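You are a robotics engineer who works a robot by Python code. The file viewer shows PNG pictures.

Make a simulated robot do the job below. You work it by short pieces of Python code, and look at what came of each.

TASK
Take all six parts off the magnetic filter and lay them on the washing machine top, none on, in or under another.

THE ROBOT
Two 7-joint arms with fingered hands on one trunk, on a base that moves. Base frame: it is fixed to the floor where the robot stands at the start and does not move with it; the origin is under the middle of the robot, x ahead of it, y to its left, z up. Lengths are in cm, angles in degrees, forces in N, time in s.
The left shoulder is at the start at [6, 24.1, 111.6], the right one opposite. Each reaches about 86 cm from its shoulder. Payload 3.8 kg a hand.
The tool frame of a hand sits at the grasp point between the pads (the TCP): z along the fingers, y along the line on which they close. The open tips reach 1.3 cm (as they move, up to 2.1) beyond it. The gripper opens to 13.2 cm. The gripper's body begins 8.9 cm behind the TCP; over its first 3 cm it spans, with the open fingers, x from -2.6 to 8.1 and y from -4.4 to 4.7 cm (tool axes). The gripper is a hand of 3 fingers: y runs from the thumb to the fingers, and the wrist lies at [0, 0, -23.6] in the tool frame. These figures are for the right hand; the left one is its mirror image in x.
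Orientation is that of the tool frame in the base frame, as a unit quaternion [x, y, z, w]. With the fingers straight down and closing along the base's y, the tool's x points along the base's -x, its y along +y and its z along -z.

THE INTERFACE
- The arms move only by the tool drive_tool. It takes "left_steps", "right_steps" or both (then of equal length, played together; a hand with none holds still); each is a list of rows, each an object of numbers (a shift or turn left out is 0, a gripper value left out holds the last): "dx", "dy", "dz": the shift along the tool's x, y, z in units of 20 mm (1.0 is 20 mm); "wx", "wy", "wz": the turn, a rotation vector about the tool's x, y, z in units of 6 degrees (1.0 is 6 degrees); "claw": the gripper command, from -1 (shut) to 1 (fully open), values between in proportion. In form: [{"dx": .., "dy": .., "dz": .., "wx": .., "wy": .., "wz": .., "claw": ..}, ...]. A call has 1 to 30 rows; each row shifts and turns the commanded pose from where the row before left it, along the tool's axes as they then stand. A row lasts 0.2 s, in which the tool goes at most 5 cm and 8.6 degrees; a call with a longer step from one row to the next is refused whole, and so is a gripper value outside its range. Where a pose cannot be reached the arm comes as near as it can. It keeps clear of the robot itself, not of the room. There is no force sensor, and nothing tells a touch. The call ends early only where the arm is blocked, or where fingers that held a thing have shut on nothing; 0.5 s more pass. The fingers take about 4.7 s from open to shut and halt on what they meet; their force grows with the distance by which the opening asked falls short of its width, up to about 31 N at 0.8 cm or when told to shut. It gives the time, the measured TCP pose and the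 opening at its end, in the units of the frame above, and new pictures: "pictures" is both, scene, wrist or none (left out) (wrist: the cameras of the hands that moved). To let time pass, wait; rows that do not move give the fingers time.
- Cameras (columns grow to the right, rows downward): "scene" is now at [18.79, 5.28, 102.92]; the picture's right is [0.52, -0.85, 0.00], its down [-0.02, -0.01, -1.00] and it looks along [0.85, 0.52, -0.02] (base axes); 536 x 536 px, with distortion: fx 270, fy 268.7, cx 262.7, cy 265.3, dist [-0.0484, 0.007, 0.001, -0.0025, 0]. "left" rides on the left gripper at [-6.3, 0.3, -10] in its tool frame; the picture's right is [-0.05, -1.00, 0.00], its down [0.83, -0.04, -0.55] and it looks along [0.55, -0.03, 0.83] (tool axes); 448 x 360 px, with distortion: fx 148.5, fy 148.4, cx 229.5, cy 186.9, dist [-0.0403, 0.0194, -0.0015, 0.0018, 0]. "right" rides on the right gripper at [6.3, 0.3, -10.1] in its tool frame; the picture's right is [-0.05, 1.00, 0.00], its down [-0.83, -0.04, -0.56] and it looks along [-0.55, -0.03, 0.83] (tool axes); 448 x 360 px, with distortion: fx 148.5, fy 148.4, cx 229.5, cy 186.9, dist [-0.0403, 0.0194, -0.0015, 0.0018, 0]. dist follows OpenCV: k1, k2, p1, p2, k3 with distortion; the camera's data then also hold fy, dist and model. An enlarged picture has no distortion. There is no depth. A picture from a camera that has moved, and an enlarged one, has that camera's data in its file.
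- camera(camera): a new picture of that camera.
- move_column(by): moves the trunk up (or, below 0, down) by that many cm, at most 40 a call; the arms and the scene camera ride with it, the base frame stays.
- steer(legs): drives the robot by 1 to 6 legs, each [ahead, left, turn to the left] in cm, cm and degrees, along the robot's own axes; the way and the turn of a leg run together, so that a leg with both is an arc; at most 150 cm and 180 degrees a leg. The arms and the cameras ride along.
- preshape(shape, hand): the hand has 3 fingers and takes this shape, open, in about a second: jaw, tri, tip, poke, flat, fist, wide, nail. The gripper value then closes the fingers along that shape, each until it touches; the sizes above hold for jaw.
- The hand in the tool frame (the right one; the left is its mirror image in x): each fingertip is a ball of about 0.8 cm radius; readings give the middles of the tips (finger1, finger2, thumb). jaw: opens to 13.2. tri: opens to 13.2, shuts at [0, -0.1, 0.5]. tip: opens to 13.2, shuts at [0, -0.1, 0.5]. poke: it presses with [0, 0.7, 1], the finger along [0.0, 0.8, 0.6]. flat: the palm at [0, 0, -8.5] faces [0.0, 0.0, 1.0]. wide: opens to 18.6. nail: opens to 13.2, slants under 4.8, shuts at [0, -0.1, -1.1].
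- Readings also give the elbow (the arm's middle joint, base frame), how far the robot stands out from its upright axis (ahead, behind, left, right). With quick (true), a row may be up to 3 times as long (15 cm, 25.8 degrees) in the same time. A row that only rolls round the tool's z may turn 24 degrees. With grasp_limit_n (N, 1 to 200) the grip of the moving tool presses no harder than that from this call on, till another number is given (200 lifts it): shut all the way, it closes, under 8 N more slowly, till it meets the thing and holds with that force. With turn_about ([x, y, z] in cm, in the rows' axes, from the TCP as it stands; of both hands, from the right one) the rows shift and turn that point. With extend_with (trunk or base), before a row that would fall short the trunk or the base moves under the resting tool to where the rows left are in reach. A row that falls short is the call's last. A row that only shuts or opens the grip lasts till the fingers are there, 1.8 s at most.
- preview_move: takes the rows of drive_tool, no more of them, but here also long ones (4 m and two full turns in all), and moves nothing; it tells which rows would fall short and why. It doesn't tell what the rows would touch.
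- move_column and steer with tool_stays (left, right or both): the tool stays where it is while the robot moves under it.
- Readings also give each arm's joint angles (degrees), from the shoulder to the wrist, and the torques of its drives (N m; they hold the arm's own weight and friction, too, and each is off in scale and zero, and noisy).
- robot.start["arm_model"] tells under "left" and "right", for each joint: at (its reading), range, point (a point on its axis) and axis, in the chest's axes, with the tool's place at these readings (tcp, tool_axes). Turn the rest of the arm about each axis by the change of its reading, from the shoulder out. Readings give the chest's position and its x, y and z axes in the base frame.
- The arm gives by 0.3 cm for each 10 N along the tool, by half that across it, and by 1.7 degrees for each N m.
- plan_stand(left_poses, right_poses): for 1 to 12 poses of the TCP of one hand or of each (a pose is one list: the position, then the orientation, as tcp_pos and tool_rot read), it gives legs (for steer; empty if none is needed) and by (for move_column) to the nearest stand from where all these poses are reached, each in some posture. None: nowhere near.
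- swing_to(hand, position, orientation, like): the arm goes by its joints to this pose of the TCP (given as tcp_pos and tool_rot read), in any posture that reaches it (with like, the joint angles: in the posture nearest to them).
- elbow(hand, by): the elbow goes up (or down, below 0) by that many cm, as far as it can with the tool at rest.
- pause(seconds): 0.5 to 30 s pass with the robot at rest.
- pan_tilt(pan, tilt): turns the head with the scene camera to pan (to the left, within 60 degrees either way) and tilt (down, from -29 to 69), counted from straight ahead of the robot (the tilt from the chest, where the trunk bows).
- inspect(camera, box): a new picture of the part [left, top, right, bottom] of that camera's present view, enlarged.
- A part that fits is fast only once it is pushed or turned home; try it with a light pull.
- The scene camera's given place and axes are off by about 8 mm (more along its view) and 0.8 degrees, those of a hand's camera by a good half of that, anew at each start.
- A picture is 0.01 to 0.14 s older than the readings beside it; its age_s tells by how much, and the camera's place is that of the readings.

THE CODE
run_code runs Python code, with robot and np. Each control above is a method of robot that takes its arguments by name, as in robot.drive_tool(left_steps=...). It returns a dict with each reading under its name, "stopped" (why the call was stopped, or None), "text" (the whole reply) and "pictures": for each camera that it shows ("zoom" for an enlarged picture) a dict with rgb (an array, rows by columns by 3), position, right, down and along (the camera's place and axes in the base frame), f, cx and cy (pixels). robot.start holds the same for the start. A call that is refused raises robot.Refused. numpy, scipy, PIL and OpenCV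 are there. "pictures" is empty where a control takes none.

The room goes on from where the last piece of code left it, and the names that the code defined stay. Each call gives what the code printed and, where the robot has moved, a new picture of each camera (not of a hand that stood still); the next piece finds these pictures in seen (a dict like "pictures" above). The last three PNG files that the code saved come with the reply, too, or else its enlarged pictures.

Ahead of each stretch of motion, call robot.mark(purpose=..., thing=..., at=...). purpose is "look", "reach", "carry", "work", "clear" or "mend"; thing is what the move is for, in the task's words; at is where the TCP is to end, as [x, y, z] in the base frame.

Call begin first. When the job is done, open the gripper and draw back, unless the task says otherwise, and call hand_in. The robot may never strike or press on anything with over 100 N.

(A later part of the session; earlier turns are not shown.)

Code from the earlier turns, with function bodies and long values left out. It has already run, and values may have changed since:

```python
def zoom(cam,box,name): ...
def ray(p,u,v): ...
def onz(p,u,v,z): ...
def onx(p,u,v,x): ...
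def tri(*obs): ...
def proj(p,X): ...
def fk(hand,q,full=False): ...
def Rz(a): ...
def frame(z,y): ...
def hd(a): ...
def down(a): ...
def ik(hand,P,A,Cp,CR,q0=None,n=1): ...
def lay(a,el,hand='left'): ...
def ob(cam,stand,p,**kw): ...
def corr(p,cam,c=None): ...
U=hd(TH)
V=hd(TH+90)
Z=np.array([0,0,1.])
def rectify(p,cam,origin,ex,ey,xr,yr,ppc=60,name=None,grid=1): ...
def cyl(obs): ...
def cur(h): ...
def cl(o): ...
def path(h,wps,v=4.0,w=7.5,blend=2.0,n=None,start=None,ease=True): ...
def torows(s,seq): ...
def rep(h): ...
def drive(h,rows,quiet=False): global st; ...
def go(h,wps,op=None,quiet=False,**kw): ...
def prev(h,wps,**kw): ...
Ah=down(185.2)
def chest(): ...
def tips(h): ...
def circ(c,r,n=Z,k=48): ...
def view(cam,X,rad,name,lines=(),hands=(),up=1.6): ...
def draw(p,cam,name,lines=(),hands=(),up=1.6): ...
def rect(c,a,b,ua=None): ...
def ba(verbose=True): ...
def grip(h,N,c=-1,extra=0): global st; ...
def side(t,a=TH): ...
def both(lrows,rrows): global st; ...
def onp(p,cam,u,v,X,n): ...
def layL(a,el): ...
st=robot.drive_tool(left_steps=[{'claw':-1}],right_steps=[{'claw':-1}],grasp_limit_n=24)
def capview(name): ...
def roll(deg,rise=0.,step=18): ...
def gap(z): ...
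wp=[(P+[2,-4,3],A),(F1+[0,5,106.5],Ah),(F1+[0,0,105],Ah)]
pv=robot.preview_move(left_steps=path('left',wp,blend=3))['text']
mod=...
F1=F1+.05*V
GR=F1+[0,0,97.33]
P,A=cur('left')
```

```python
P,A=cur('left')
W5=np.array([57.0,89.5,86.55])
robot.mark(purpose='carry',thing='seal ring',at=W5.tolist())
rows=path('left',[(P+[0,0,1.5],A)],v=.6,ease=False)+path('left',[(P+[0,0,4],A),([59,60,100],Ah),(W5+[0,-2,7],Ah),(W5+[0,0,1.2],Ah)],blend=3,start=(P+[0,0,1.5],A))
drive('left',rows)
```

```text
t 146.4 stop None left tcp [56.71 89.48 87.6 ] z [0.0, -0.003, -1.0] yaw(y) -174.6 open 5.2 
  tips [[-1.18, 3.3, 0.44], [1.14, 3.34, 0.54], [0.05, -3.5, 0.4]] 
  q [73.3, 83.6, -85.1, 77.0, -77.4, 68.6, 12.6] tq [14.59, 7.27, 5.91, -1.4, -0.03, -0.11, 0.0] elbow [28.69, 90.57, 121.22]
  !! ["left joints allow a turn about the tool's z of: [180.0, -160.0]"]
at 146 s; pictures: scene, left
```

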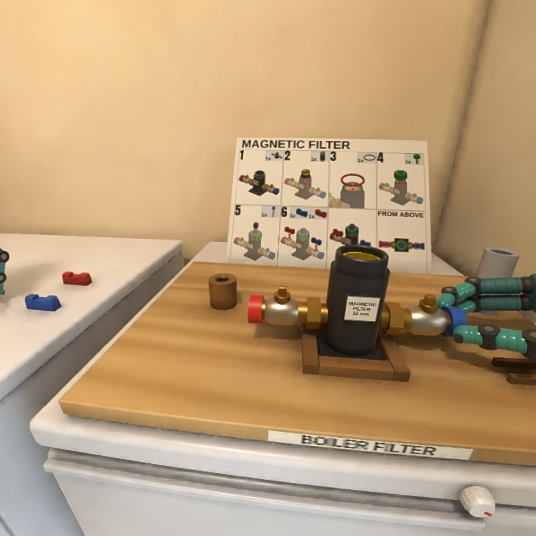

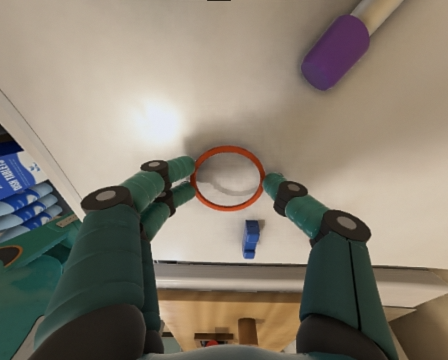

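```python
P,A=cur('left')
go('left',[([P[0],P[1],86.48],A)],v=.4,ease=False)
robot.mark(purpose='clear',thing='seal ring',at=(W5+[0,0,4]).tolist())
grip('left',7,cl(6.6))
view('left',W5,8,'c.png')
P,A=cur('left')
As=down(95.2)
robot.mark(purpose='reach',thing='strainer',at=(F1+2.0*V+[0,0,96.8]).tolist())
rows=path('left',[(P+[0,0,6],A),([59,62,100],down(135)),(F1+4*V+[0,0,103],As),(F1+1.9*V+[0,0,100.6],As)],blend=3)
rows[3]['claw']=-1
drive('left',rows)
za=view('scene',F1+V+[0,0,101],6,None)
rectify(za,'scene',F1,-V,Z,(-8,4),(95,107),70,'a.png');zshut=za
zshutL=view('left',cur('left')[0],4,'b.png',[],['left']);shut_state=dict(st)
```

```text
t 147.4 stop None left tcp [56.8  89.33 86.45] z [0.0, -0.003, -1.0] yaw(y) -174.5 open 5.2 
  tips [[-1.18, 3.3, 0.44], [1.14, 3.34, 0.54], [0.05, -3.5, 0.4]] 
  q [72.4, 82.8, -85.2, 76.4, -77.6, 67.4, 12.7] tq [13.76, 7.23, 5.99, -1.6, 0.06, -0.1, -0.07] elbow [29.08, 89.91, 120.63]
  !! ["left joints allow a turn about the tool's z of: [180.0, -160.0]"]
t 148.5 stop None left tcp [56.8  89.36 86.45] z [0.0, -0.003, -1.0] yaw(y) -174.5 open 6.56 
  tips [[-1.23, 4.01, 0.44], [1.25, 4.03, 0.51], [0.0, -4.2, 0.3]] 
  q [72.4, 82.8, -85.2, 76.4, -77.6, 67.4, 12.6] tq [14.06, 7.18, 6.02, -1.51, 0.04, -0.04, -0.03] elbow [29.08, 89.91, 120.63]
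  !! ["left joints allow a turn about the tool's z of: [180.0, -160.0]"]
t 152.2 stop None left tcp [ 59.92  38.1  100.81] z [-0.002, -0.006, -1.0] yaw(y) 95.2 open 0.03 
  tips [[-1.21, 0.61, 0.46], [1.17, 0.38, 0.49], [-0.02, -0.48, 0.35]] 
  q [102.7, 31.6, -78.2, 76.9, -80.5, 88.3, -18.5] tq [19.64, 4.9, 6.74, -1.09, -0.03, -0.14, 0.0] elbow [45.25, 64.24, 124.73]
  !! ["left joints allow a turn about the tool's z of: [150.0, -190.0]"]
at 152 s; pictures: scene, left, c.png, a.png, b.png
```

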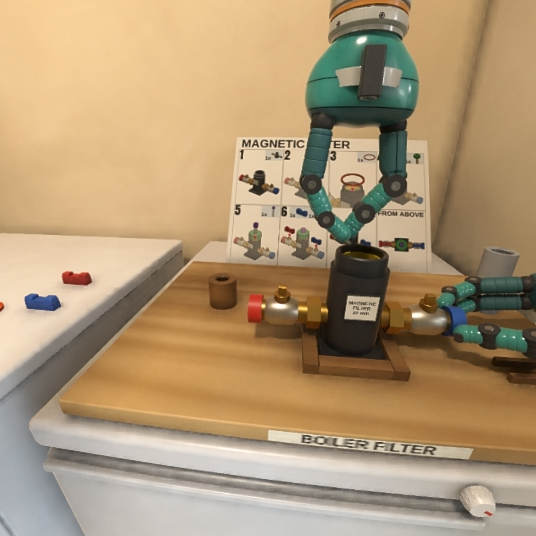

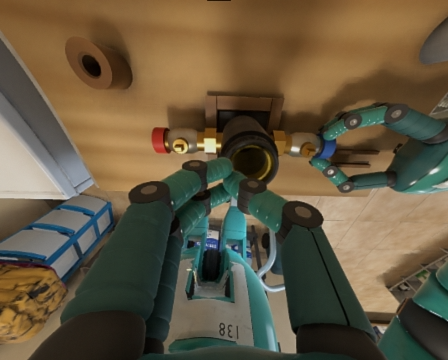

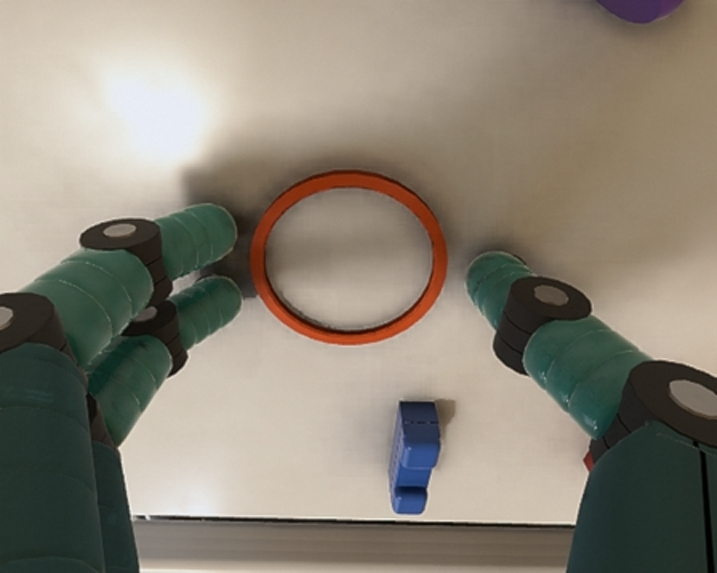

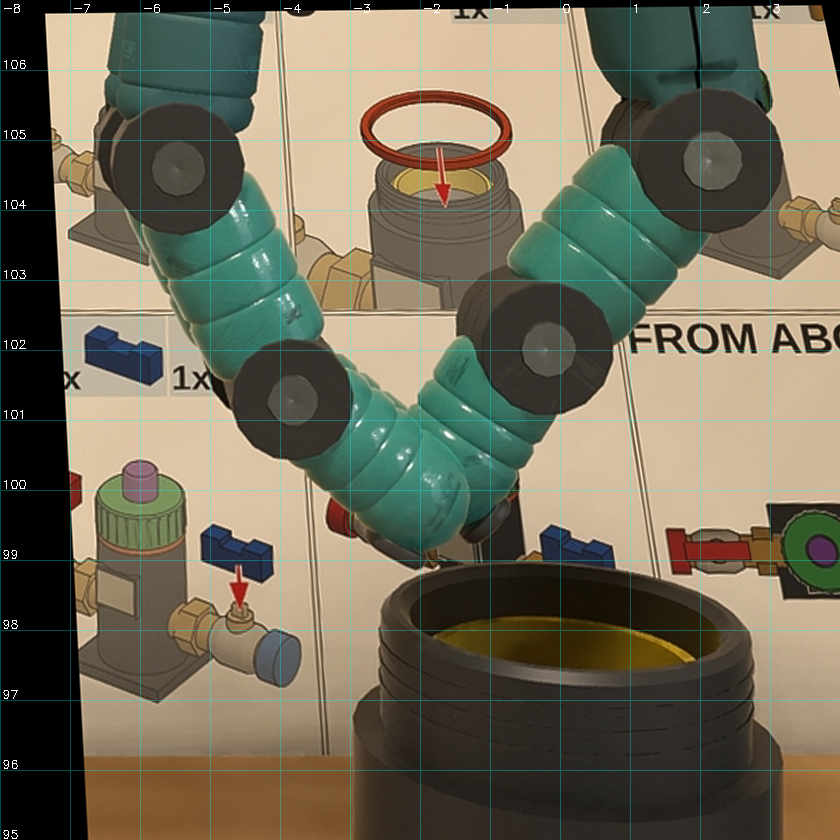

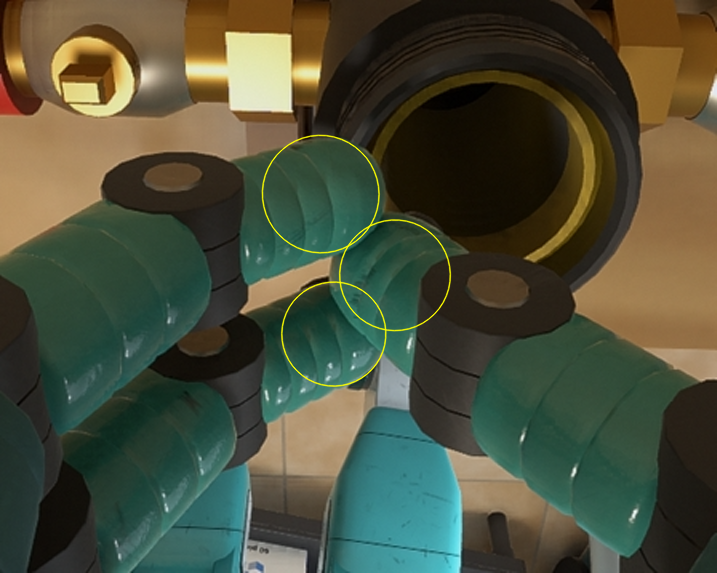

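```python
GS=F1+2.25*V+[0,0,96.85]
rows=[{'claw':cl(1.6)}]+path('left',[(GS+[0,0,3.2],As),(GS,As)],v=.8,blend=.4)
drive('left',rows)
def sview():
    za=view('scene',F1+V+[0,0,99],6.5,None)
    rectify(za,'scene',F1,-V,Z,(-8,4),(93,105),70,'a.png')
    view('left',F1+V+[0,0,97.6],4,'b.png',[],[])
sview()
```

```text
t 154.7 stop None left tcp [59.84 38.5  96.78] z [-0.004, 0.004, -1.0] yaw(y) 95.0 open 1.52 
  tips [[-1.2, 1.61, 0.62], [1.25, 1.57, 0.54], [0.02, -1.62, 0.39]] 
  q [99.4, 30.9, -80.2, 77.5, -83.2, 85.2, -18.2] tq [20.38, 4.61, 6.68, -0.91, -0.01, -0.11, -0.03] elbow [45.44, 64.13, 122.33]
  !! ["left joints allow a turn about the tool's z of: [150.0, -190.0]"]
at 155 s; pictures: scene, left, a.png, b.png
```

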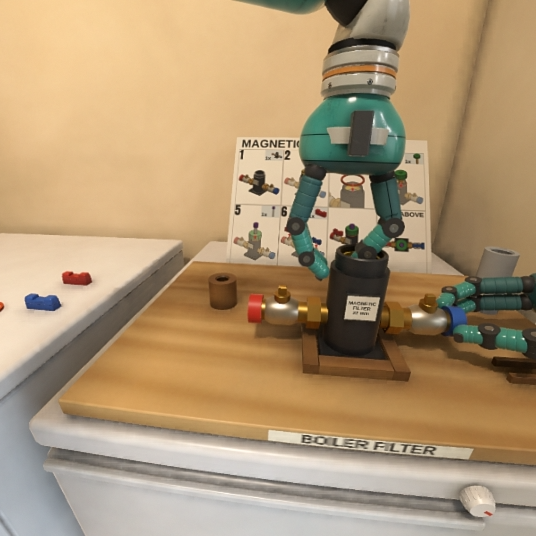

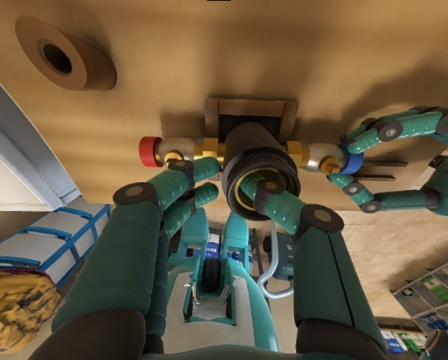

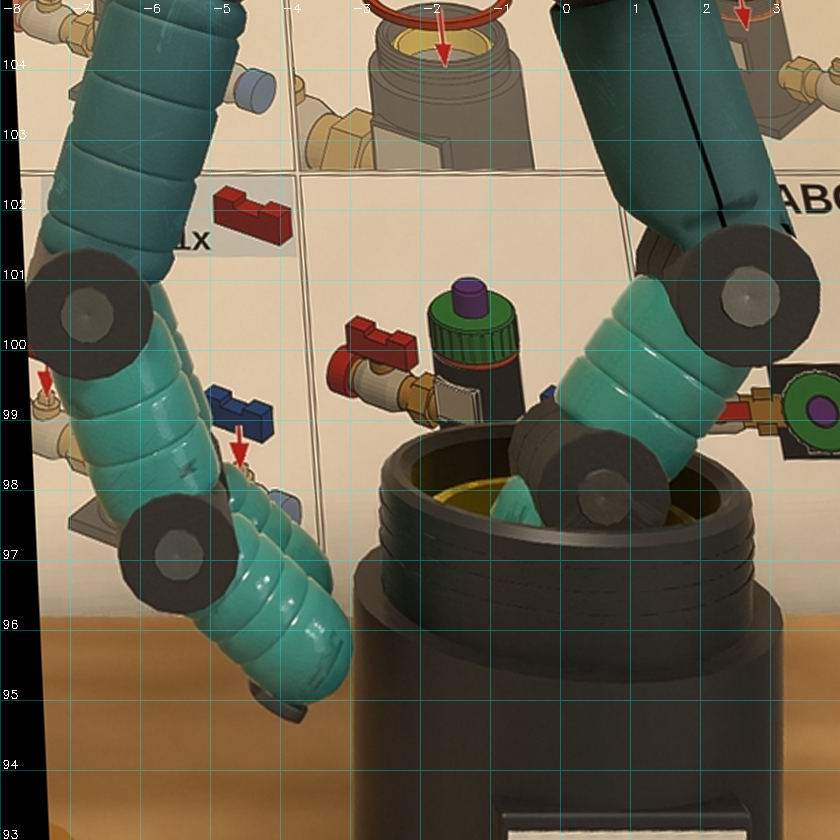

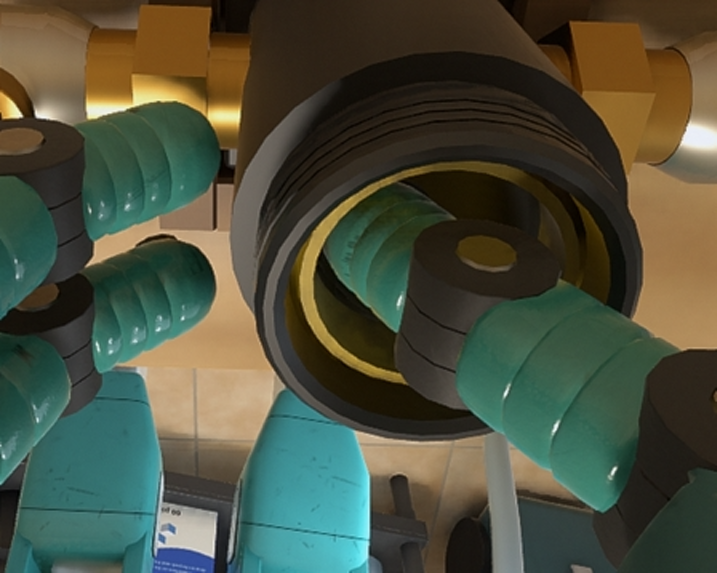

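```python
P,A=cur('left')
robot.mark(purpose='work',thing='strainer',at=(P+[0,0,3.5]).tolist())
rows=torows((P,A),[(P+.25*V+.08*U,A)]);rows[0]['claw']=cl(.85)
drive('left',rows+[{},{}])
rep('right')
view('left',F1+V+[0,0,97.6],4,'c.png',[],[])
drive('left',[{'dz':-.2}]*3)
sview()
```

```text
t 155.8 stop None left tcp [60.04 38.52 96.77] z [-0.002, -0.0, -1.0] yaw(y) 95.0 open 1.06 
  tips [[-1.21, 0.84, 0.42], [1.22, 0.94, 0.26], [0.0, -1.22, 0.32]] 
  q [99.3, 31.1, -80.2, 77.7, -83.3, 85.1, -18.3] tq [20.53, 5.18, 6.1, -1.44, -0.21, 0.61, -0.02] elbow [45.64, 64.68, 122.36]
  !! ["left joints allow a turn about the tool's z of: [150.0, -190.0]"]
t 155.8 stop None right tcp [61.07 24.8  90.72] z [-0.087, 0.954, -0.286] yaw(y) 5.1 open 2.46 
  tips [[1.17, 2.1, 0.48], [-1.17, 1.98, 0.54], [0.01, -2.01, 0.46]] 
  q [48.5, 44.3, -37.4, 63.3, 132.9, -76.8, -2.5] tq [12.11, 10.18, 5.52, 2.83, 0.42, -0.41, 0.0] elbow [34.54, -3.93, 102.27]
  !! ["left joints allow a turn about the tool's z of: [150.0, -190.0]"]
t 156.7 stop None left tcp [60.07 38.7  97.8 ] z [-0.0, 0.002, -1.0] yaw(y) 95.0 open 0.91 
  tips [[-1.17, 1.16, 0.49], [1.13, 1.19, 0.45], [-0.03, -1.42, 0.38]] 
  q [100.1, 31.5, -79.6, 77.7, -82.6, 86.1, -18.4] tq [20.53, 4.87, 6.51, -1.42, 0.04, 0.27, -0.07] elbow [45.65, 64.46, 123.26]
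  !! ["left joints allow a turn about the tool's z of: [150.0, -190.0]"]
at 157 s; pictures: scene, left, c.png, a.png, b.png
```

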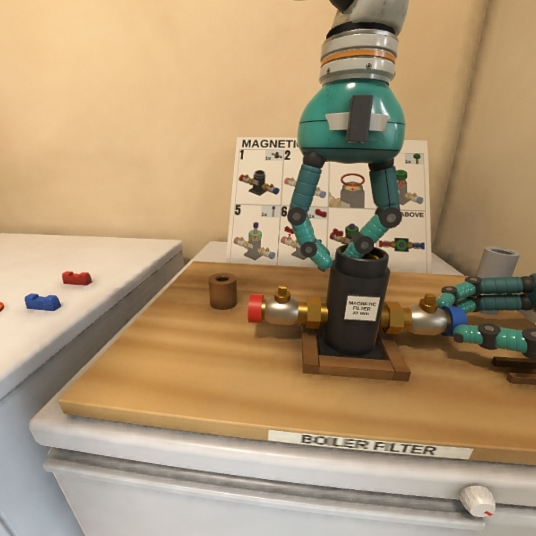

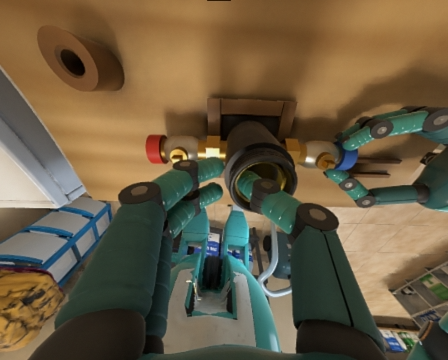

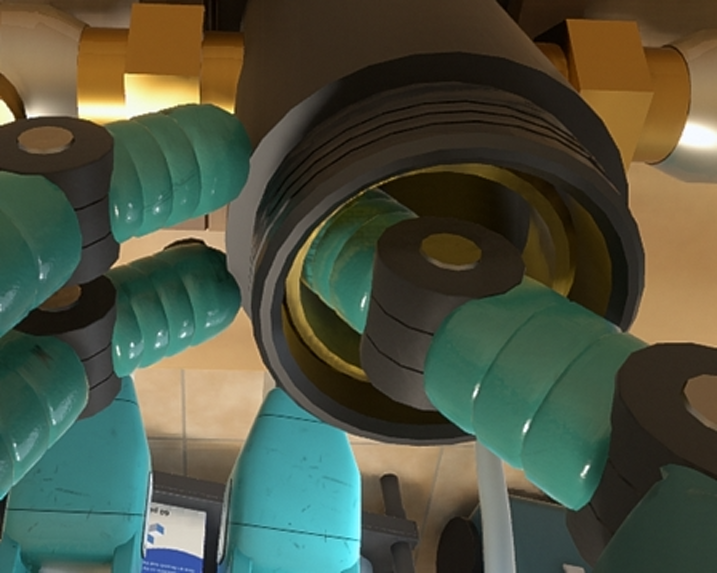

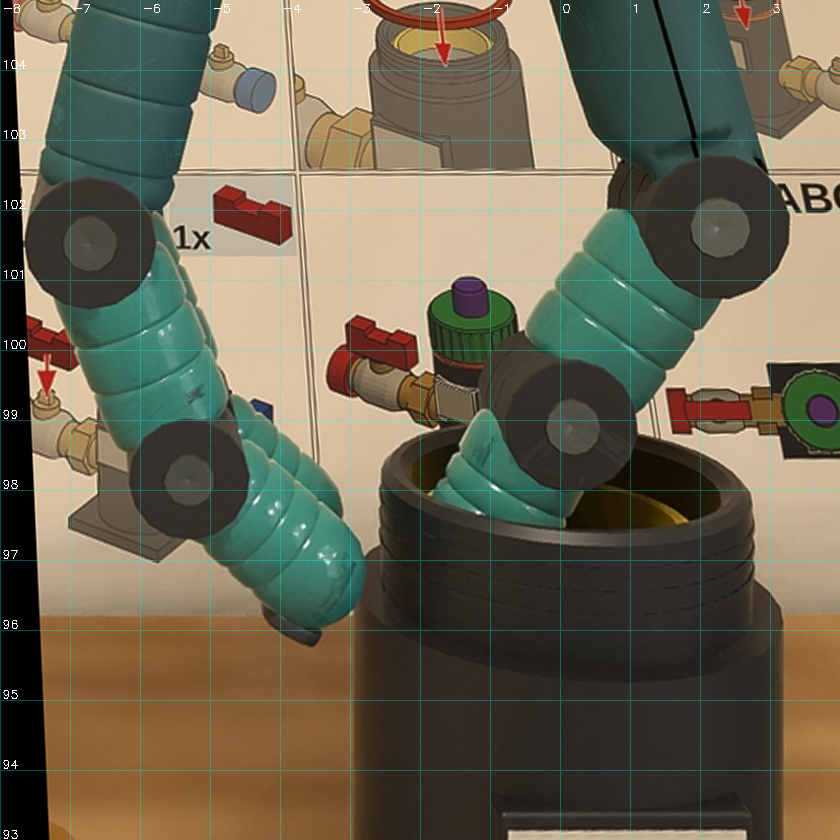

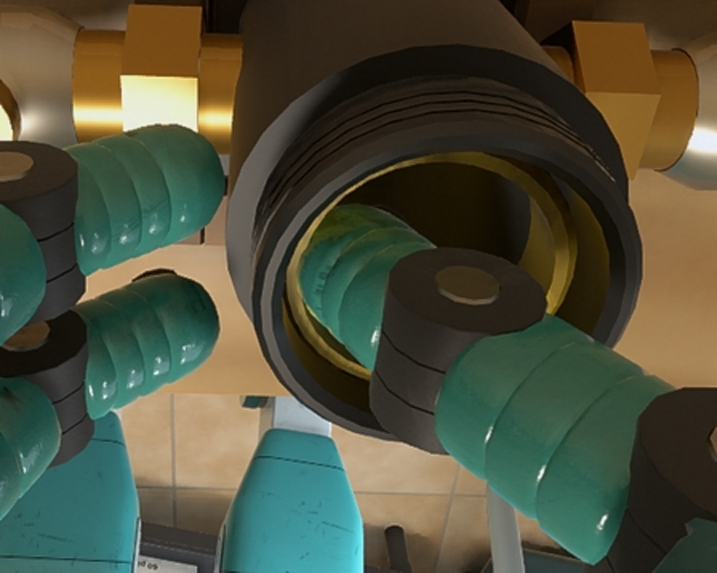

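```python
robot.mark(purpose='mend',thing='strainer',at=(cur('left')[0]-[0,0,1.1]).tolist())
drive('left',[{'dz':.2,'dy':-.03},{'dz':.2},{'dz':.17,'dy':.03},{'dy':.08},{'dy':.08}])
def Fth(): return (st['left_joint torques'][5]+.11)/.24
print('F',Fth());rep('right')
sview()
```

```text
t 158.2 stop None left tcp [59.97 38.84 96.73] z [-0.002, -0.0, -1.0] yaw(y) 94.9 open 0.86 
  tips [[-1.17, 1.16, 0.49], [1.13, 1.19, 0.45], [0.02, -1.47, 0.54]] 
  q [99.1, 31.7, -80.0, 78.2, -83.3, 85.1, -18.4] tq [18.6, 5.89, 4.98, -1.46, -0.33, 1.01, -0.05] elbow [45.58, 64.95, 122.72]
  !! ["left joints allow a turn about the tool's z of: [150.0, -190.0]"]
F 4.666666666666667
t 158.2 stop None right tcp [61.07 24.8  90.72] z [-0.086, 0.955, -0.285] yaw(y) 5.1 open 2.45 
  tips [[1.17, 2.1, 0.48], [-1.17, 1.98, 0.54], [0.01, -2.01, 0.46]] 
  q [48.5, 44.2, -37.4, 63.3, 132.9, -76.8, -2.5] tq [12.06, 10.7, 4.85, 3.32, 0.32, -0.41, 0.0] elbow [34.54, -3.93, 102.27]
  !! ["left joints allow a turn about the tool's z of: [150.0, -190.0]"]
at 158 s; pictures: scene, left, a.png, b.png
```

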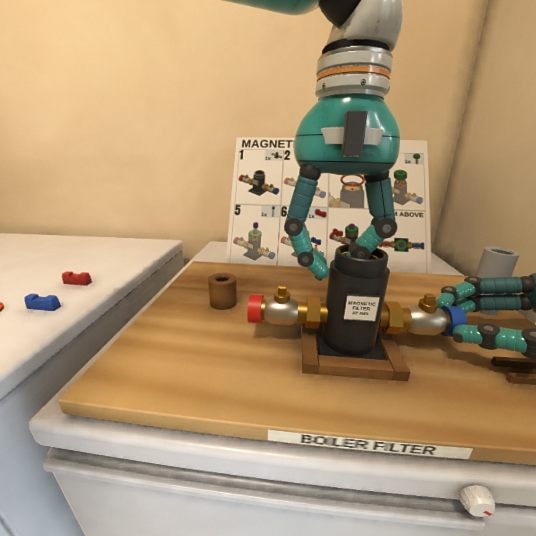

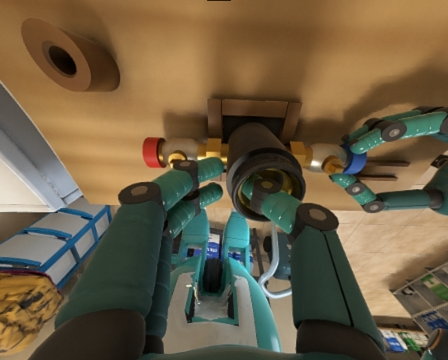

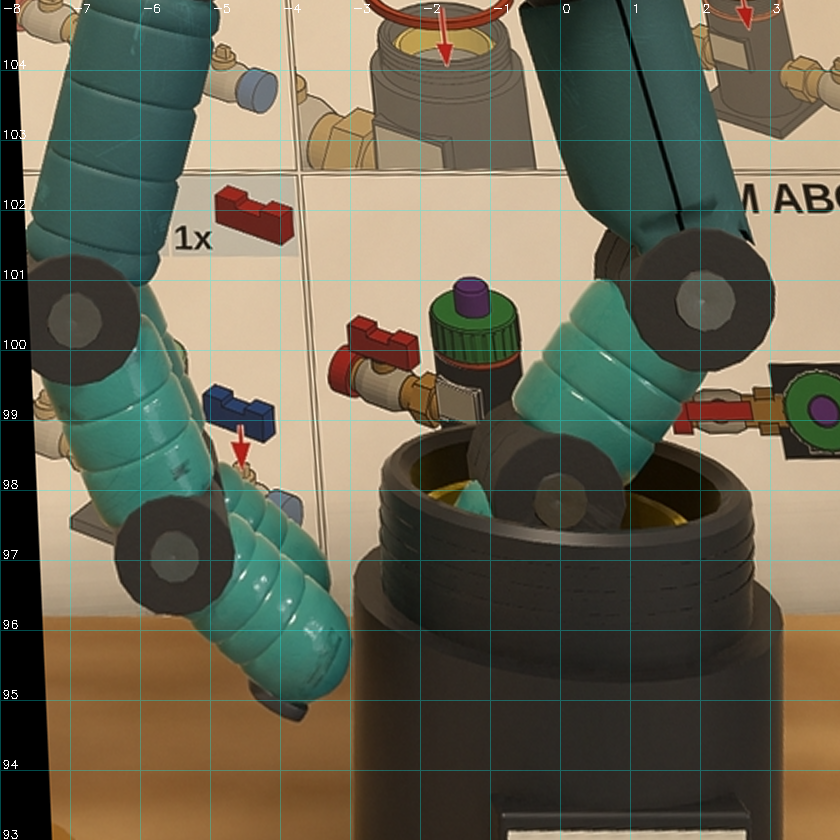

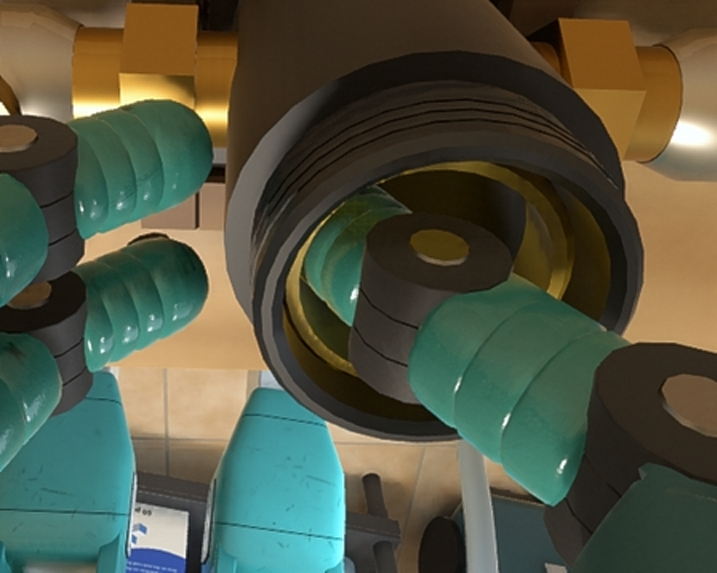

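```python
robot.mark(purpose='work',thing='strainer',at=(cur('left')[0]+[0,0,3.5]).tolist())
drive('left',[{'dz':-.15,'dy':.05},{'dz':-.15},{'dz':-.15}])
print('F',Fth())
sview()
```

```text
t 159.3 stop None left tcp [59.94 38.93 97.51] z [-0.002, -0.0, -1.0] yaw(y) 94.9 open 0.97 
  tips [[-1.17, 1.16, 0.49], [1.13, 1.19, 0.45], [-0.01, -1.55, 0.43]] 
  q [99.7, 32.0, -79.7, 78.3, -82.8, 85.8, -18.5] tq [20.81, 6.3, 5.87, -1.91, -0.49, 1.24, -0.04] elbow [45.76, 65.09, 123.06]
  !! ["left joints allow a turn about the tool's z of: [150.0, -190.0]"]
F 5.625000000000001
at 159 s; pictures: scene, left, a.png, b.png
```

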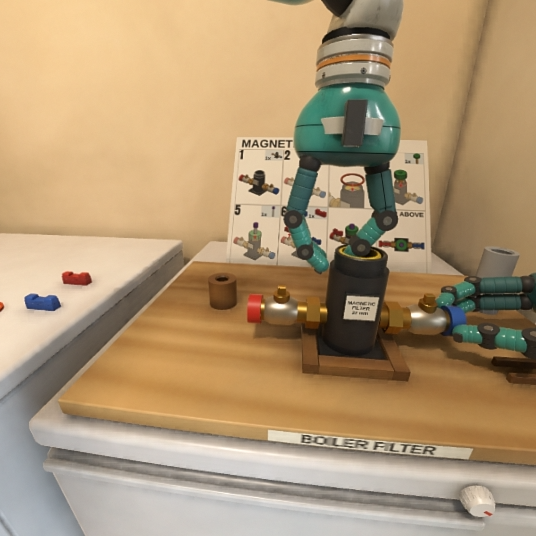

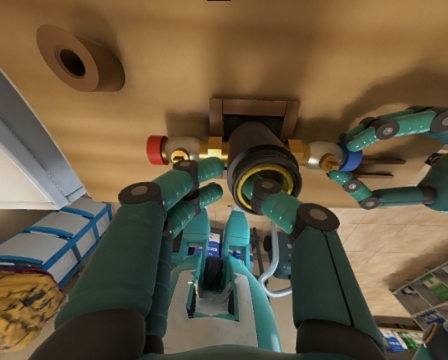

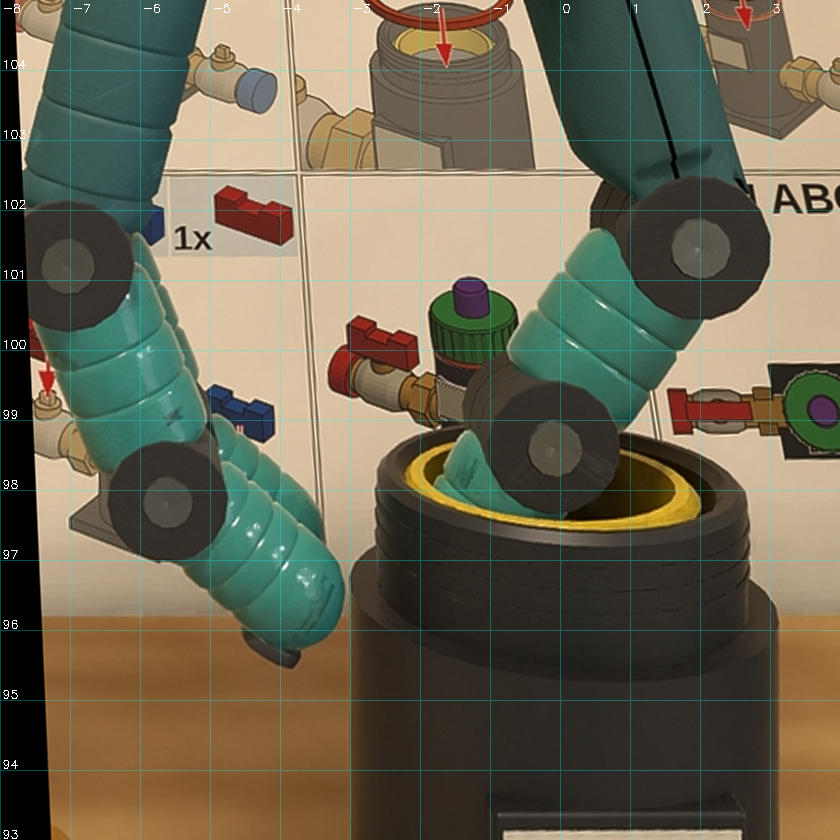

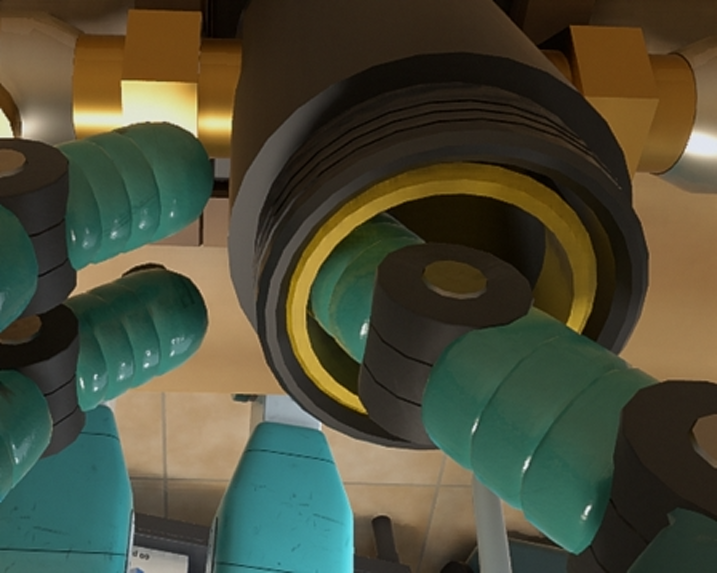

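```python
drive('left',[{'dz':-.15,'dy':.01}]*4)
print('F',Fth())
za=view('scene',F1+V+[0,0,99],6.5,None)
im=rectify(za,'scene',F1,-V,Z,(-8,4),(93,105),70,'c.png')
def stop_z(za):
    im=rectify(za,'scene',F1,-V,Z,(1.2,1.9),(96,108),100,None,0).astype(float)
    y=((im[...,0]>120)&(im[...,1]>.7*im[...,0])&(im[...,2]<.35*im[...,0])).sum(1)>3
    return 108-np.where(y)[0].min()/100
print('strainer top',stop_z(za))
if stop_z(za)>99.4:
    drive('left',[{'dz':-.13,'dy':.01}]*4)
    print('F',Fth())
sview()
```

```text
t 160.5 stop None left tcp [59.97 38.97 98.87] z [-0.002, -0.002, -1.0] yaw(y) 94.9 open 0.89 
  tips [[-1.17, 1.16, 0.49], [1.13, 1.19, 0.45], [0.06, -1.4, 0.44]] 
  q [100.7, 32.4, -79.0, 78.3, -81.9, 86.8, -18.6] tq [20.48, 7.0, 5.46, -1.6, -0.43, 1.73, -0.05] elbow [45.48, 65.02, 123.63]
  !! ["left joints allow a turn about the tool's z of: [150.0, -190.0]"]
F 7.666666666666667
strainer top 99.71000000000001
t 161.6 stop None left tcp [59.92 38.94 99.61] z [-0.002, -0.002, -1.0] yaw(y) 94.9 open 0.88 
  tips [[-1.17, 1.16, 0.49], [1.13, 1.19, 0.45], [0.02, -1.36, 0.41]] 
  q [101.4, 32.8, -78.6, 78.4, -81.3, 87.6, -18.6] tq [20.59, 7.05, 5.61, -1.77, -0.35, 1.79, -0.07] elbow [45.27, 65.15, 124.17]
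  !! ["left joints allow a turn about the tool's z of: [150.0, -190.0]"]
F 7.916666666666668
at 162 s; pictures: scene, left, c.png, a.png, b.png
```

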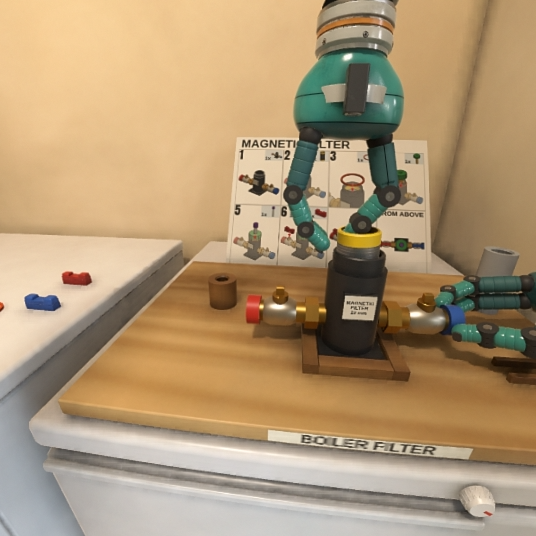

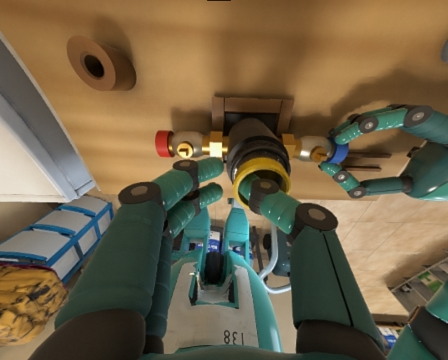

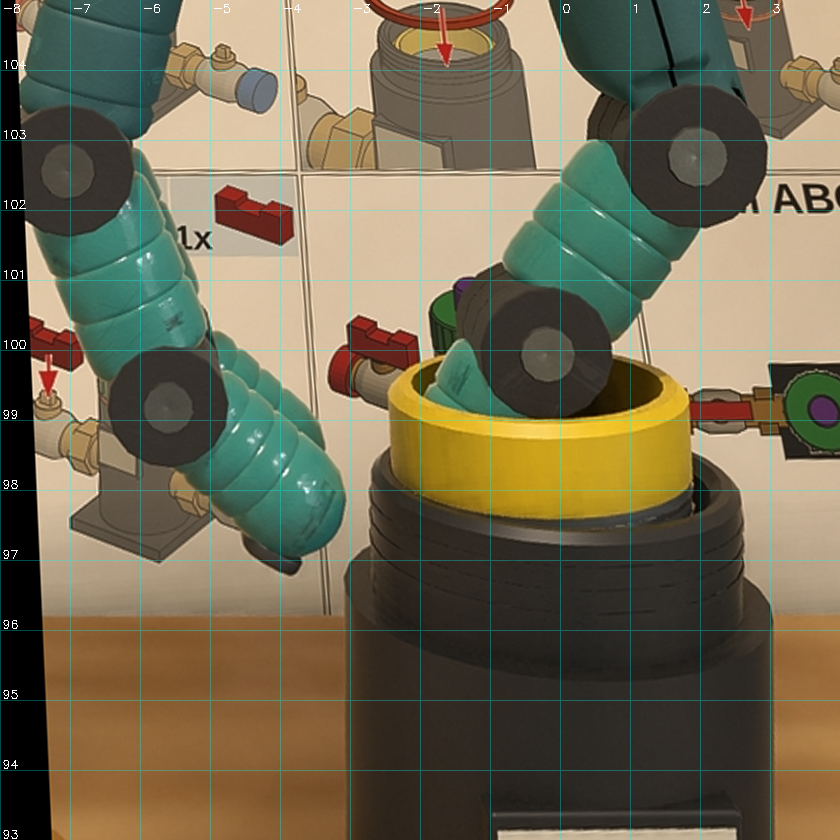

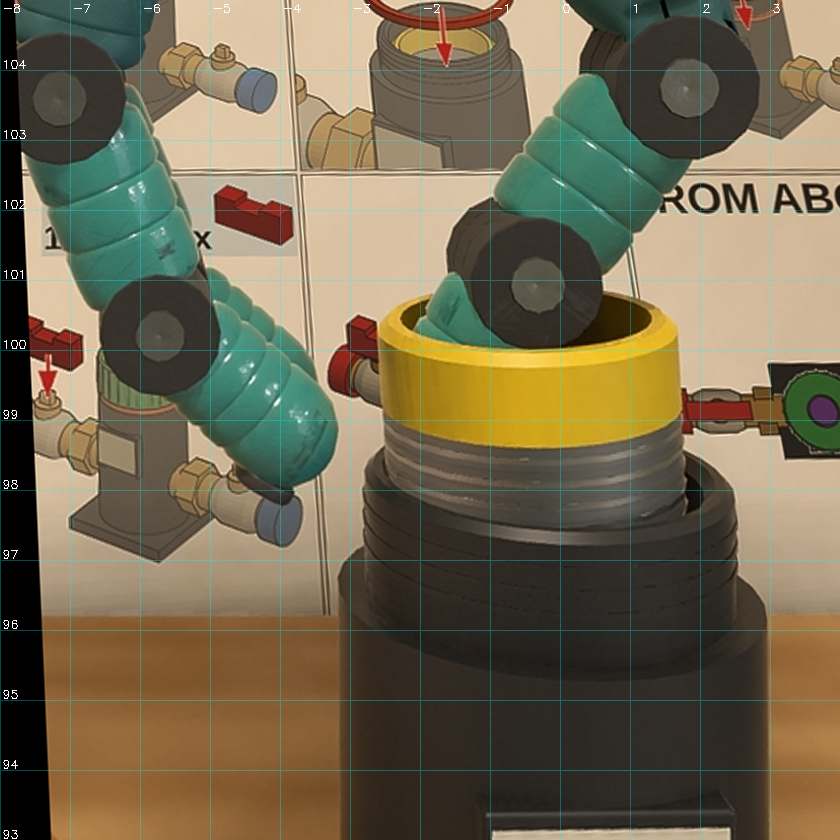

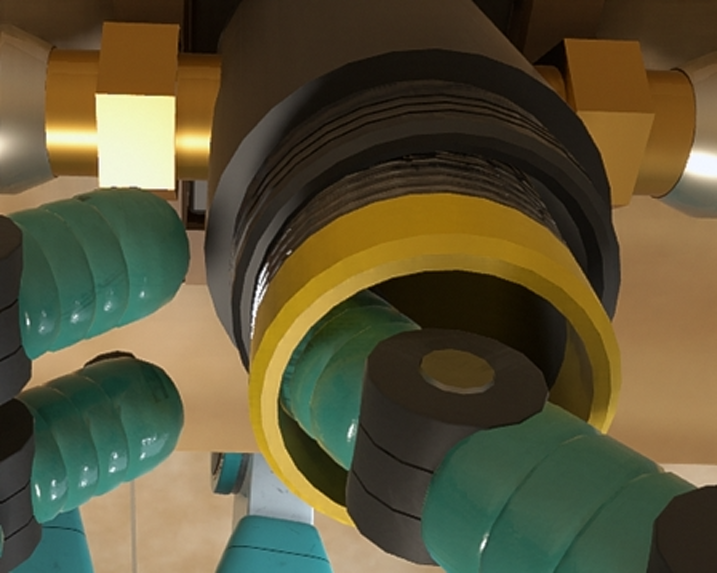

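```python
st=robot.drive_tool(left_steps=[{'claw':-1,'dy':-.05,'dz':-.07},{'dy':-.10,'dz':-.06},{'dy':-.12},{},{},{}],grasp_limit_n=16)
rep('left');print('F',Fth())
sview()
```

```text
t 162.9 stop None left tcp [ 59.96  38.62 100.09] z [-0.002, 0.002, -1.0] yaw(y) 94.9 open 0.23 
  tips [[-1.16, 0.35, 0.23], [1.15, 0.26, 0.28], [0.01, -1.03, 0.33]] 
  q [101.9, 32.0, -78.4, 77.4, -81.1, 88.1, -18.6] tq [20.77, 5.61, 6.27, -1.41, -0.2, 0.73, -0.03] elbow [45.38, 64.73, 124.46]
  !! ["left joints allow a turn about the tool's z of: [150.0, -190.0]"]
F 3.5
at 163 s; pictures: scene, left, a.png, b.png
```

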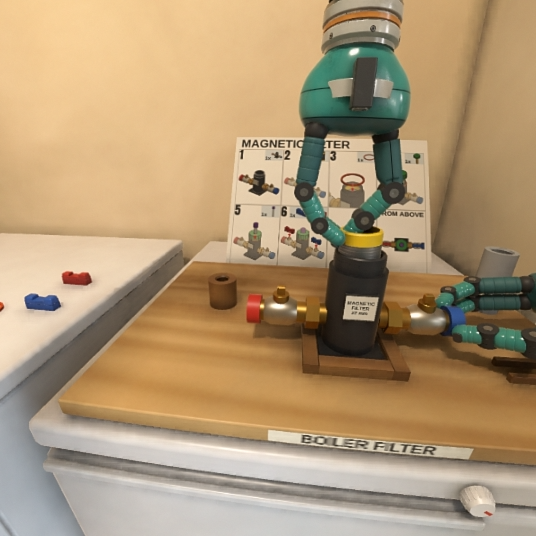

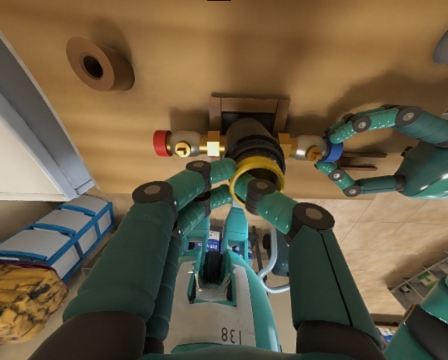

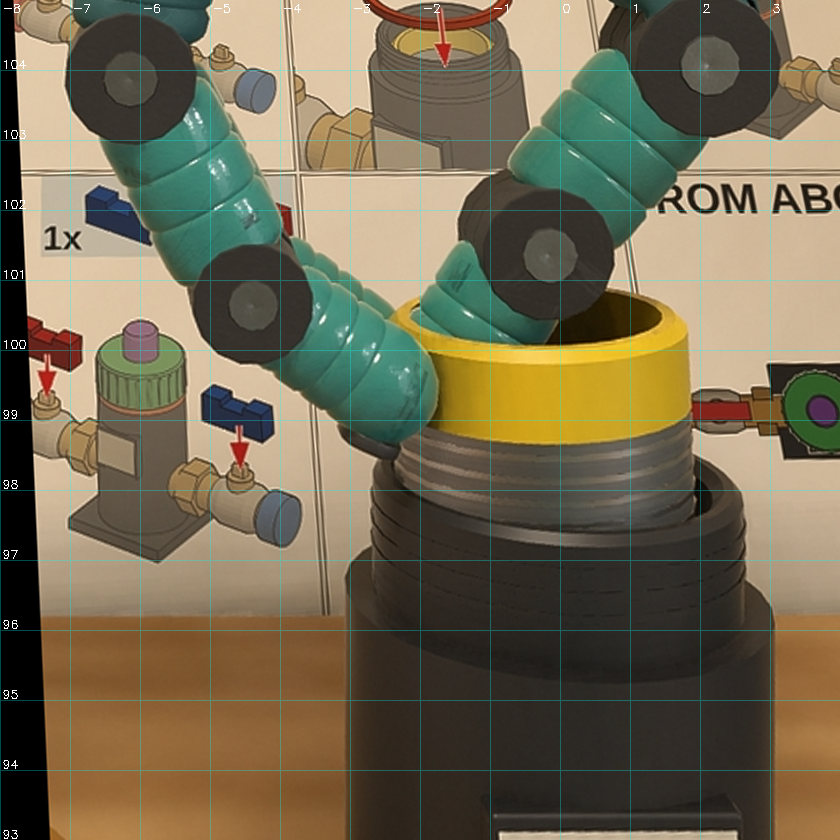

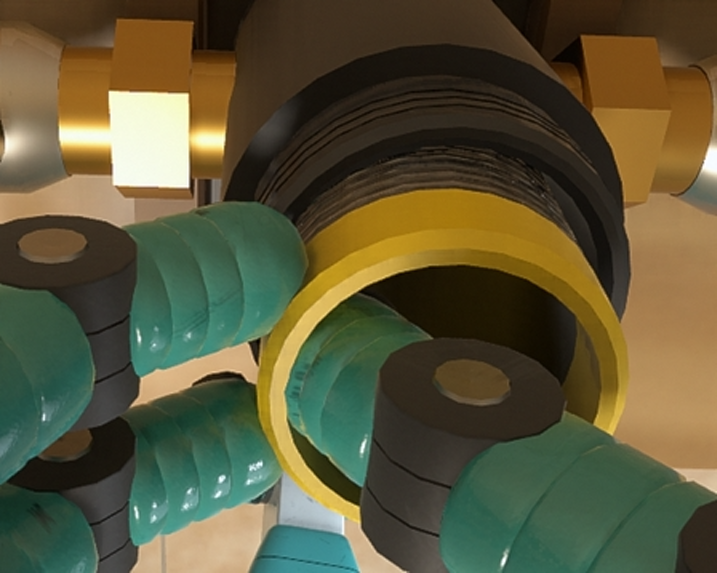

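```python
drive('left',[{'dy':-.08},{'dy':-.07,'dz':-.1}]+[{'dz':-.25}]*5)
print('F',Fth())
def sview2(zc):
    za=view('scene',F1+V+[0,0,zc],8.5,None)
    rectify(za,'scene',F1,-V,Z,(-8,5),(zc-8,zc+8),55,'a.png')
    view('left',cur('left')[0]-V,4,'b.png',[],[])
sview2(101)
```

```text
t 164.6 stop None left tcp [ 60.02  38.45 102.77] z [-0.0, 0.002, -1.0] yaw(y) 95.0 open 0.15 
  tips [[-1.13, 0.28, 0.42], [1.15, 0.26, 0.28], [0.02, -0.98, 0.31]] 
  q [104.2, 32.4, -77.1, 76.5, -79.4, 90.6, -19.0] tq [20.43, 4.83, 6.58, -1.57, 0.11, 0.06, -0.08] elbow [45.08, 64.34, 125.83]
  !! ["left joints allow a turn about the tool's z of: [150.0, -220.0]"]
F 0.7083333333333333
at 165 s; pictures: scene, left, a.png, b.png
```

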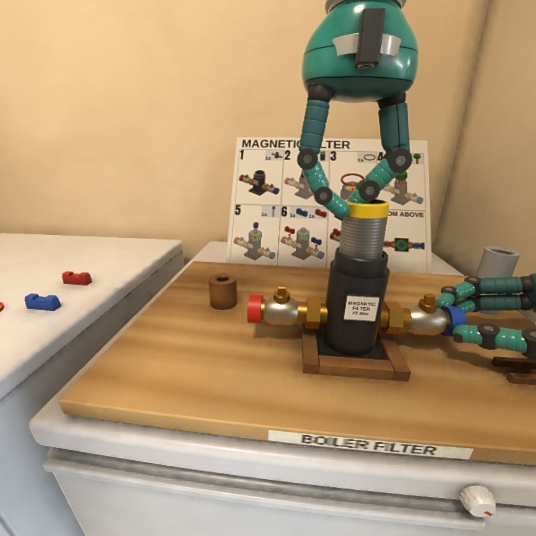

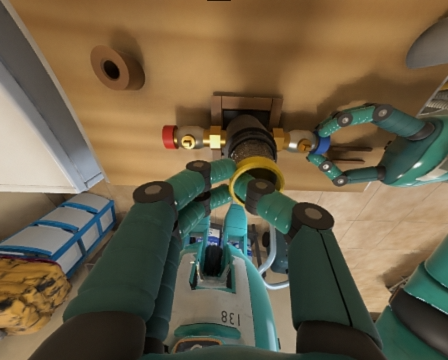

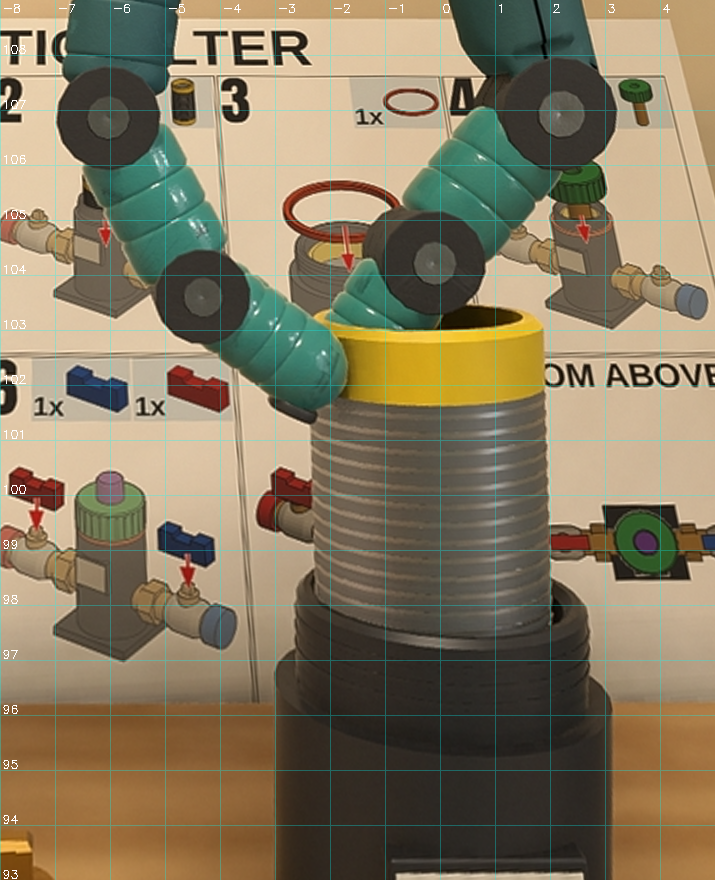

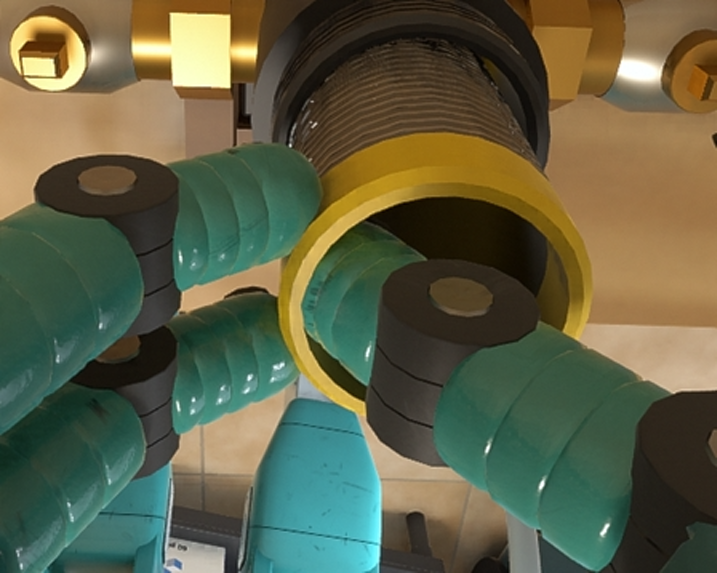

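```python
drive('left',[{'dy':-.06,'dz':-.2}]+[{'dz':-.3}]*8+[{'dz':-.15}])
print('F',Fth())
sview2(103)
```

```text
t 166.9 stop None left tcp [ 60.07  38.33 108.34] z [-0.002, 0.002, -1.0] yaw(y) 95.0 open 0.15 
  tips [[-1.13, 0.28, 0.42], [1.15, 0.26, 0.28], [0.02, -0.98, 0.31]] 
  q [108.9, 32.1, -74.8, 72.3, -76.3, 95.7, -20.7] tq [20.73, 5.25, 6.46, -1.31, 0.06, -0.01, 0.0] elbow [44.87, 63.5, 128.7]
  !! ["left joints allow a turn about the tool's z of: [150.0, -200.0]"]
F 0.4166666666666667
at 167 s; pictures: scene, left, a.png, b.png
```

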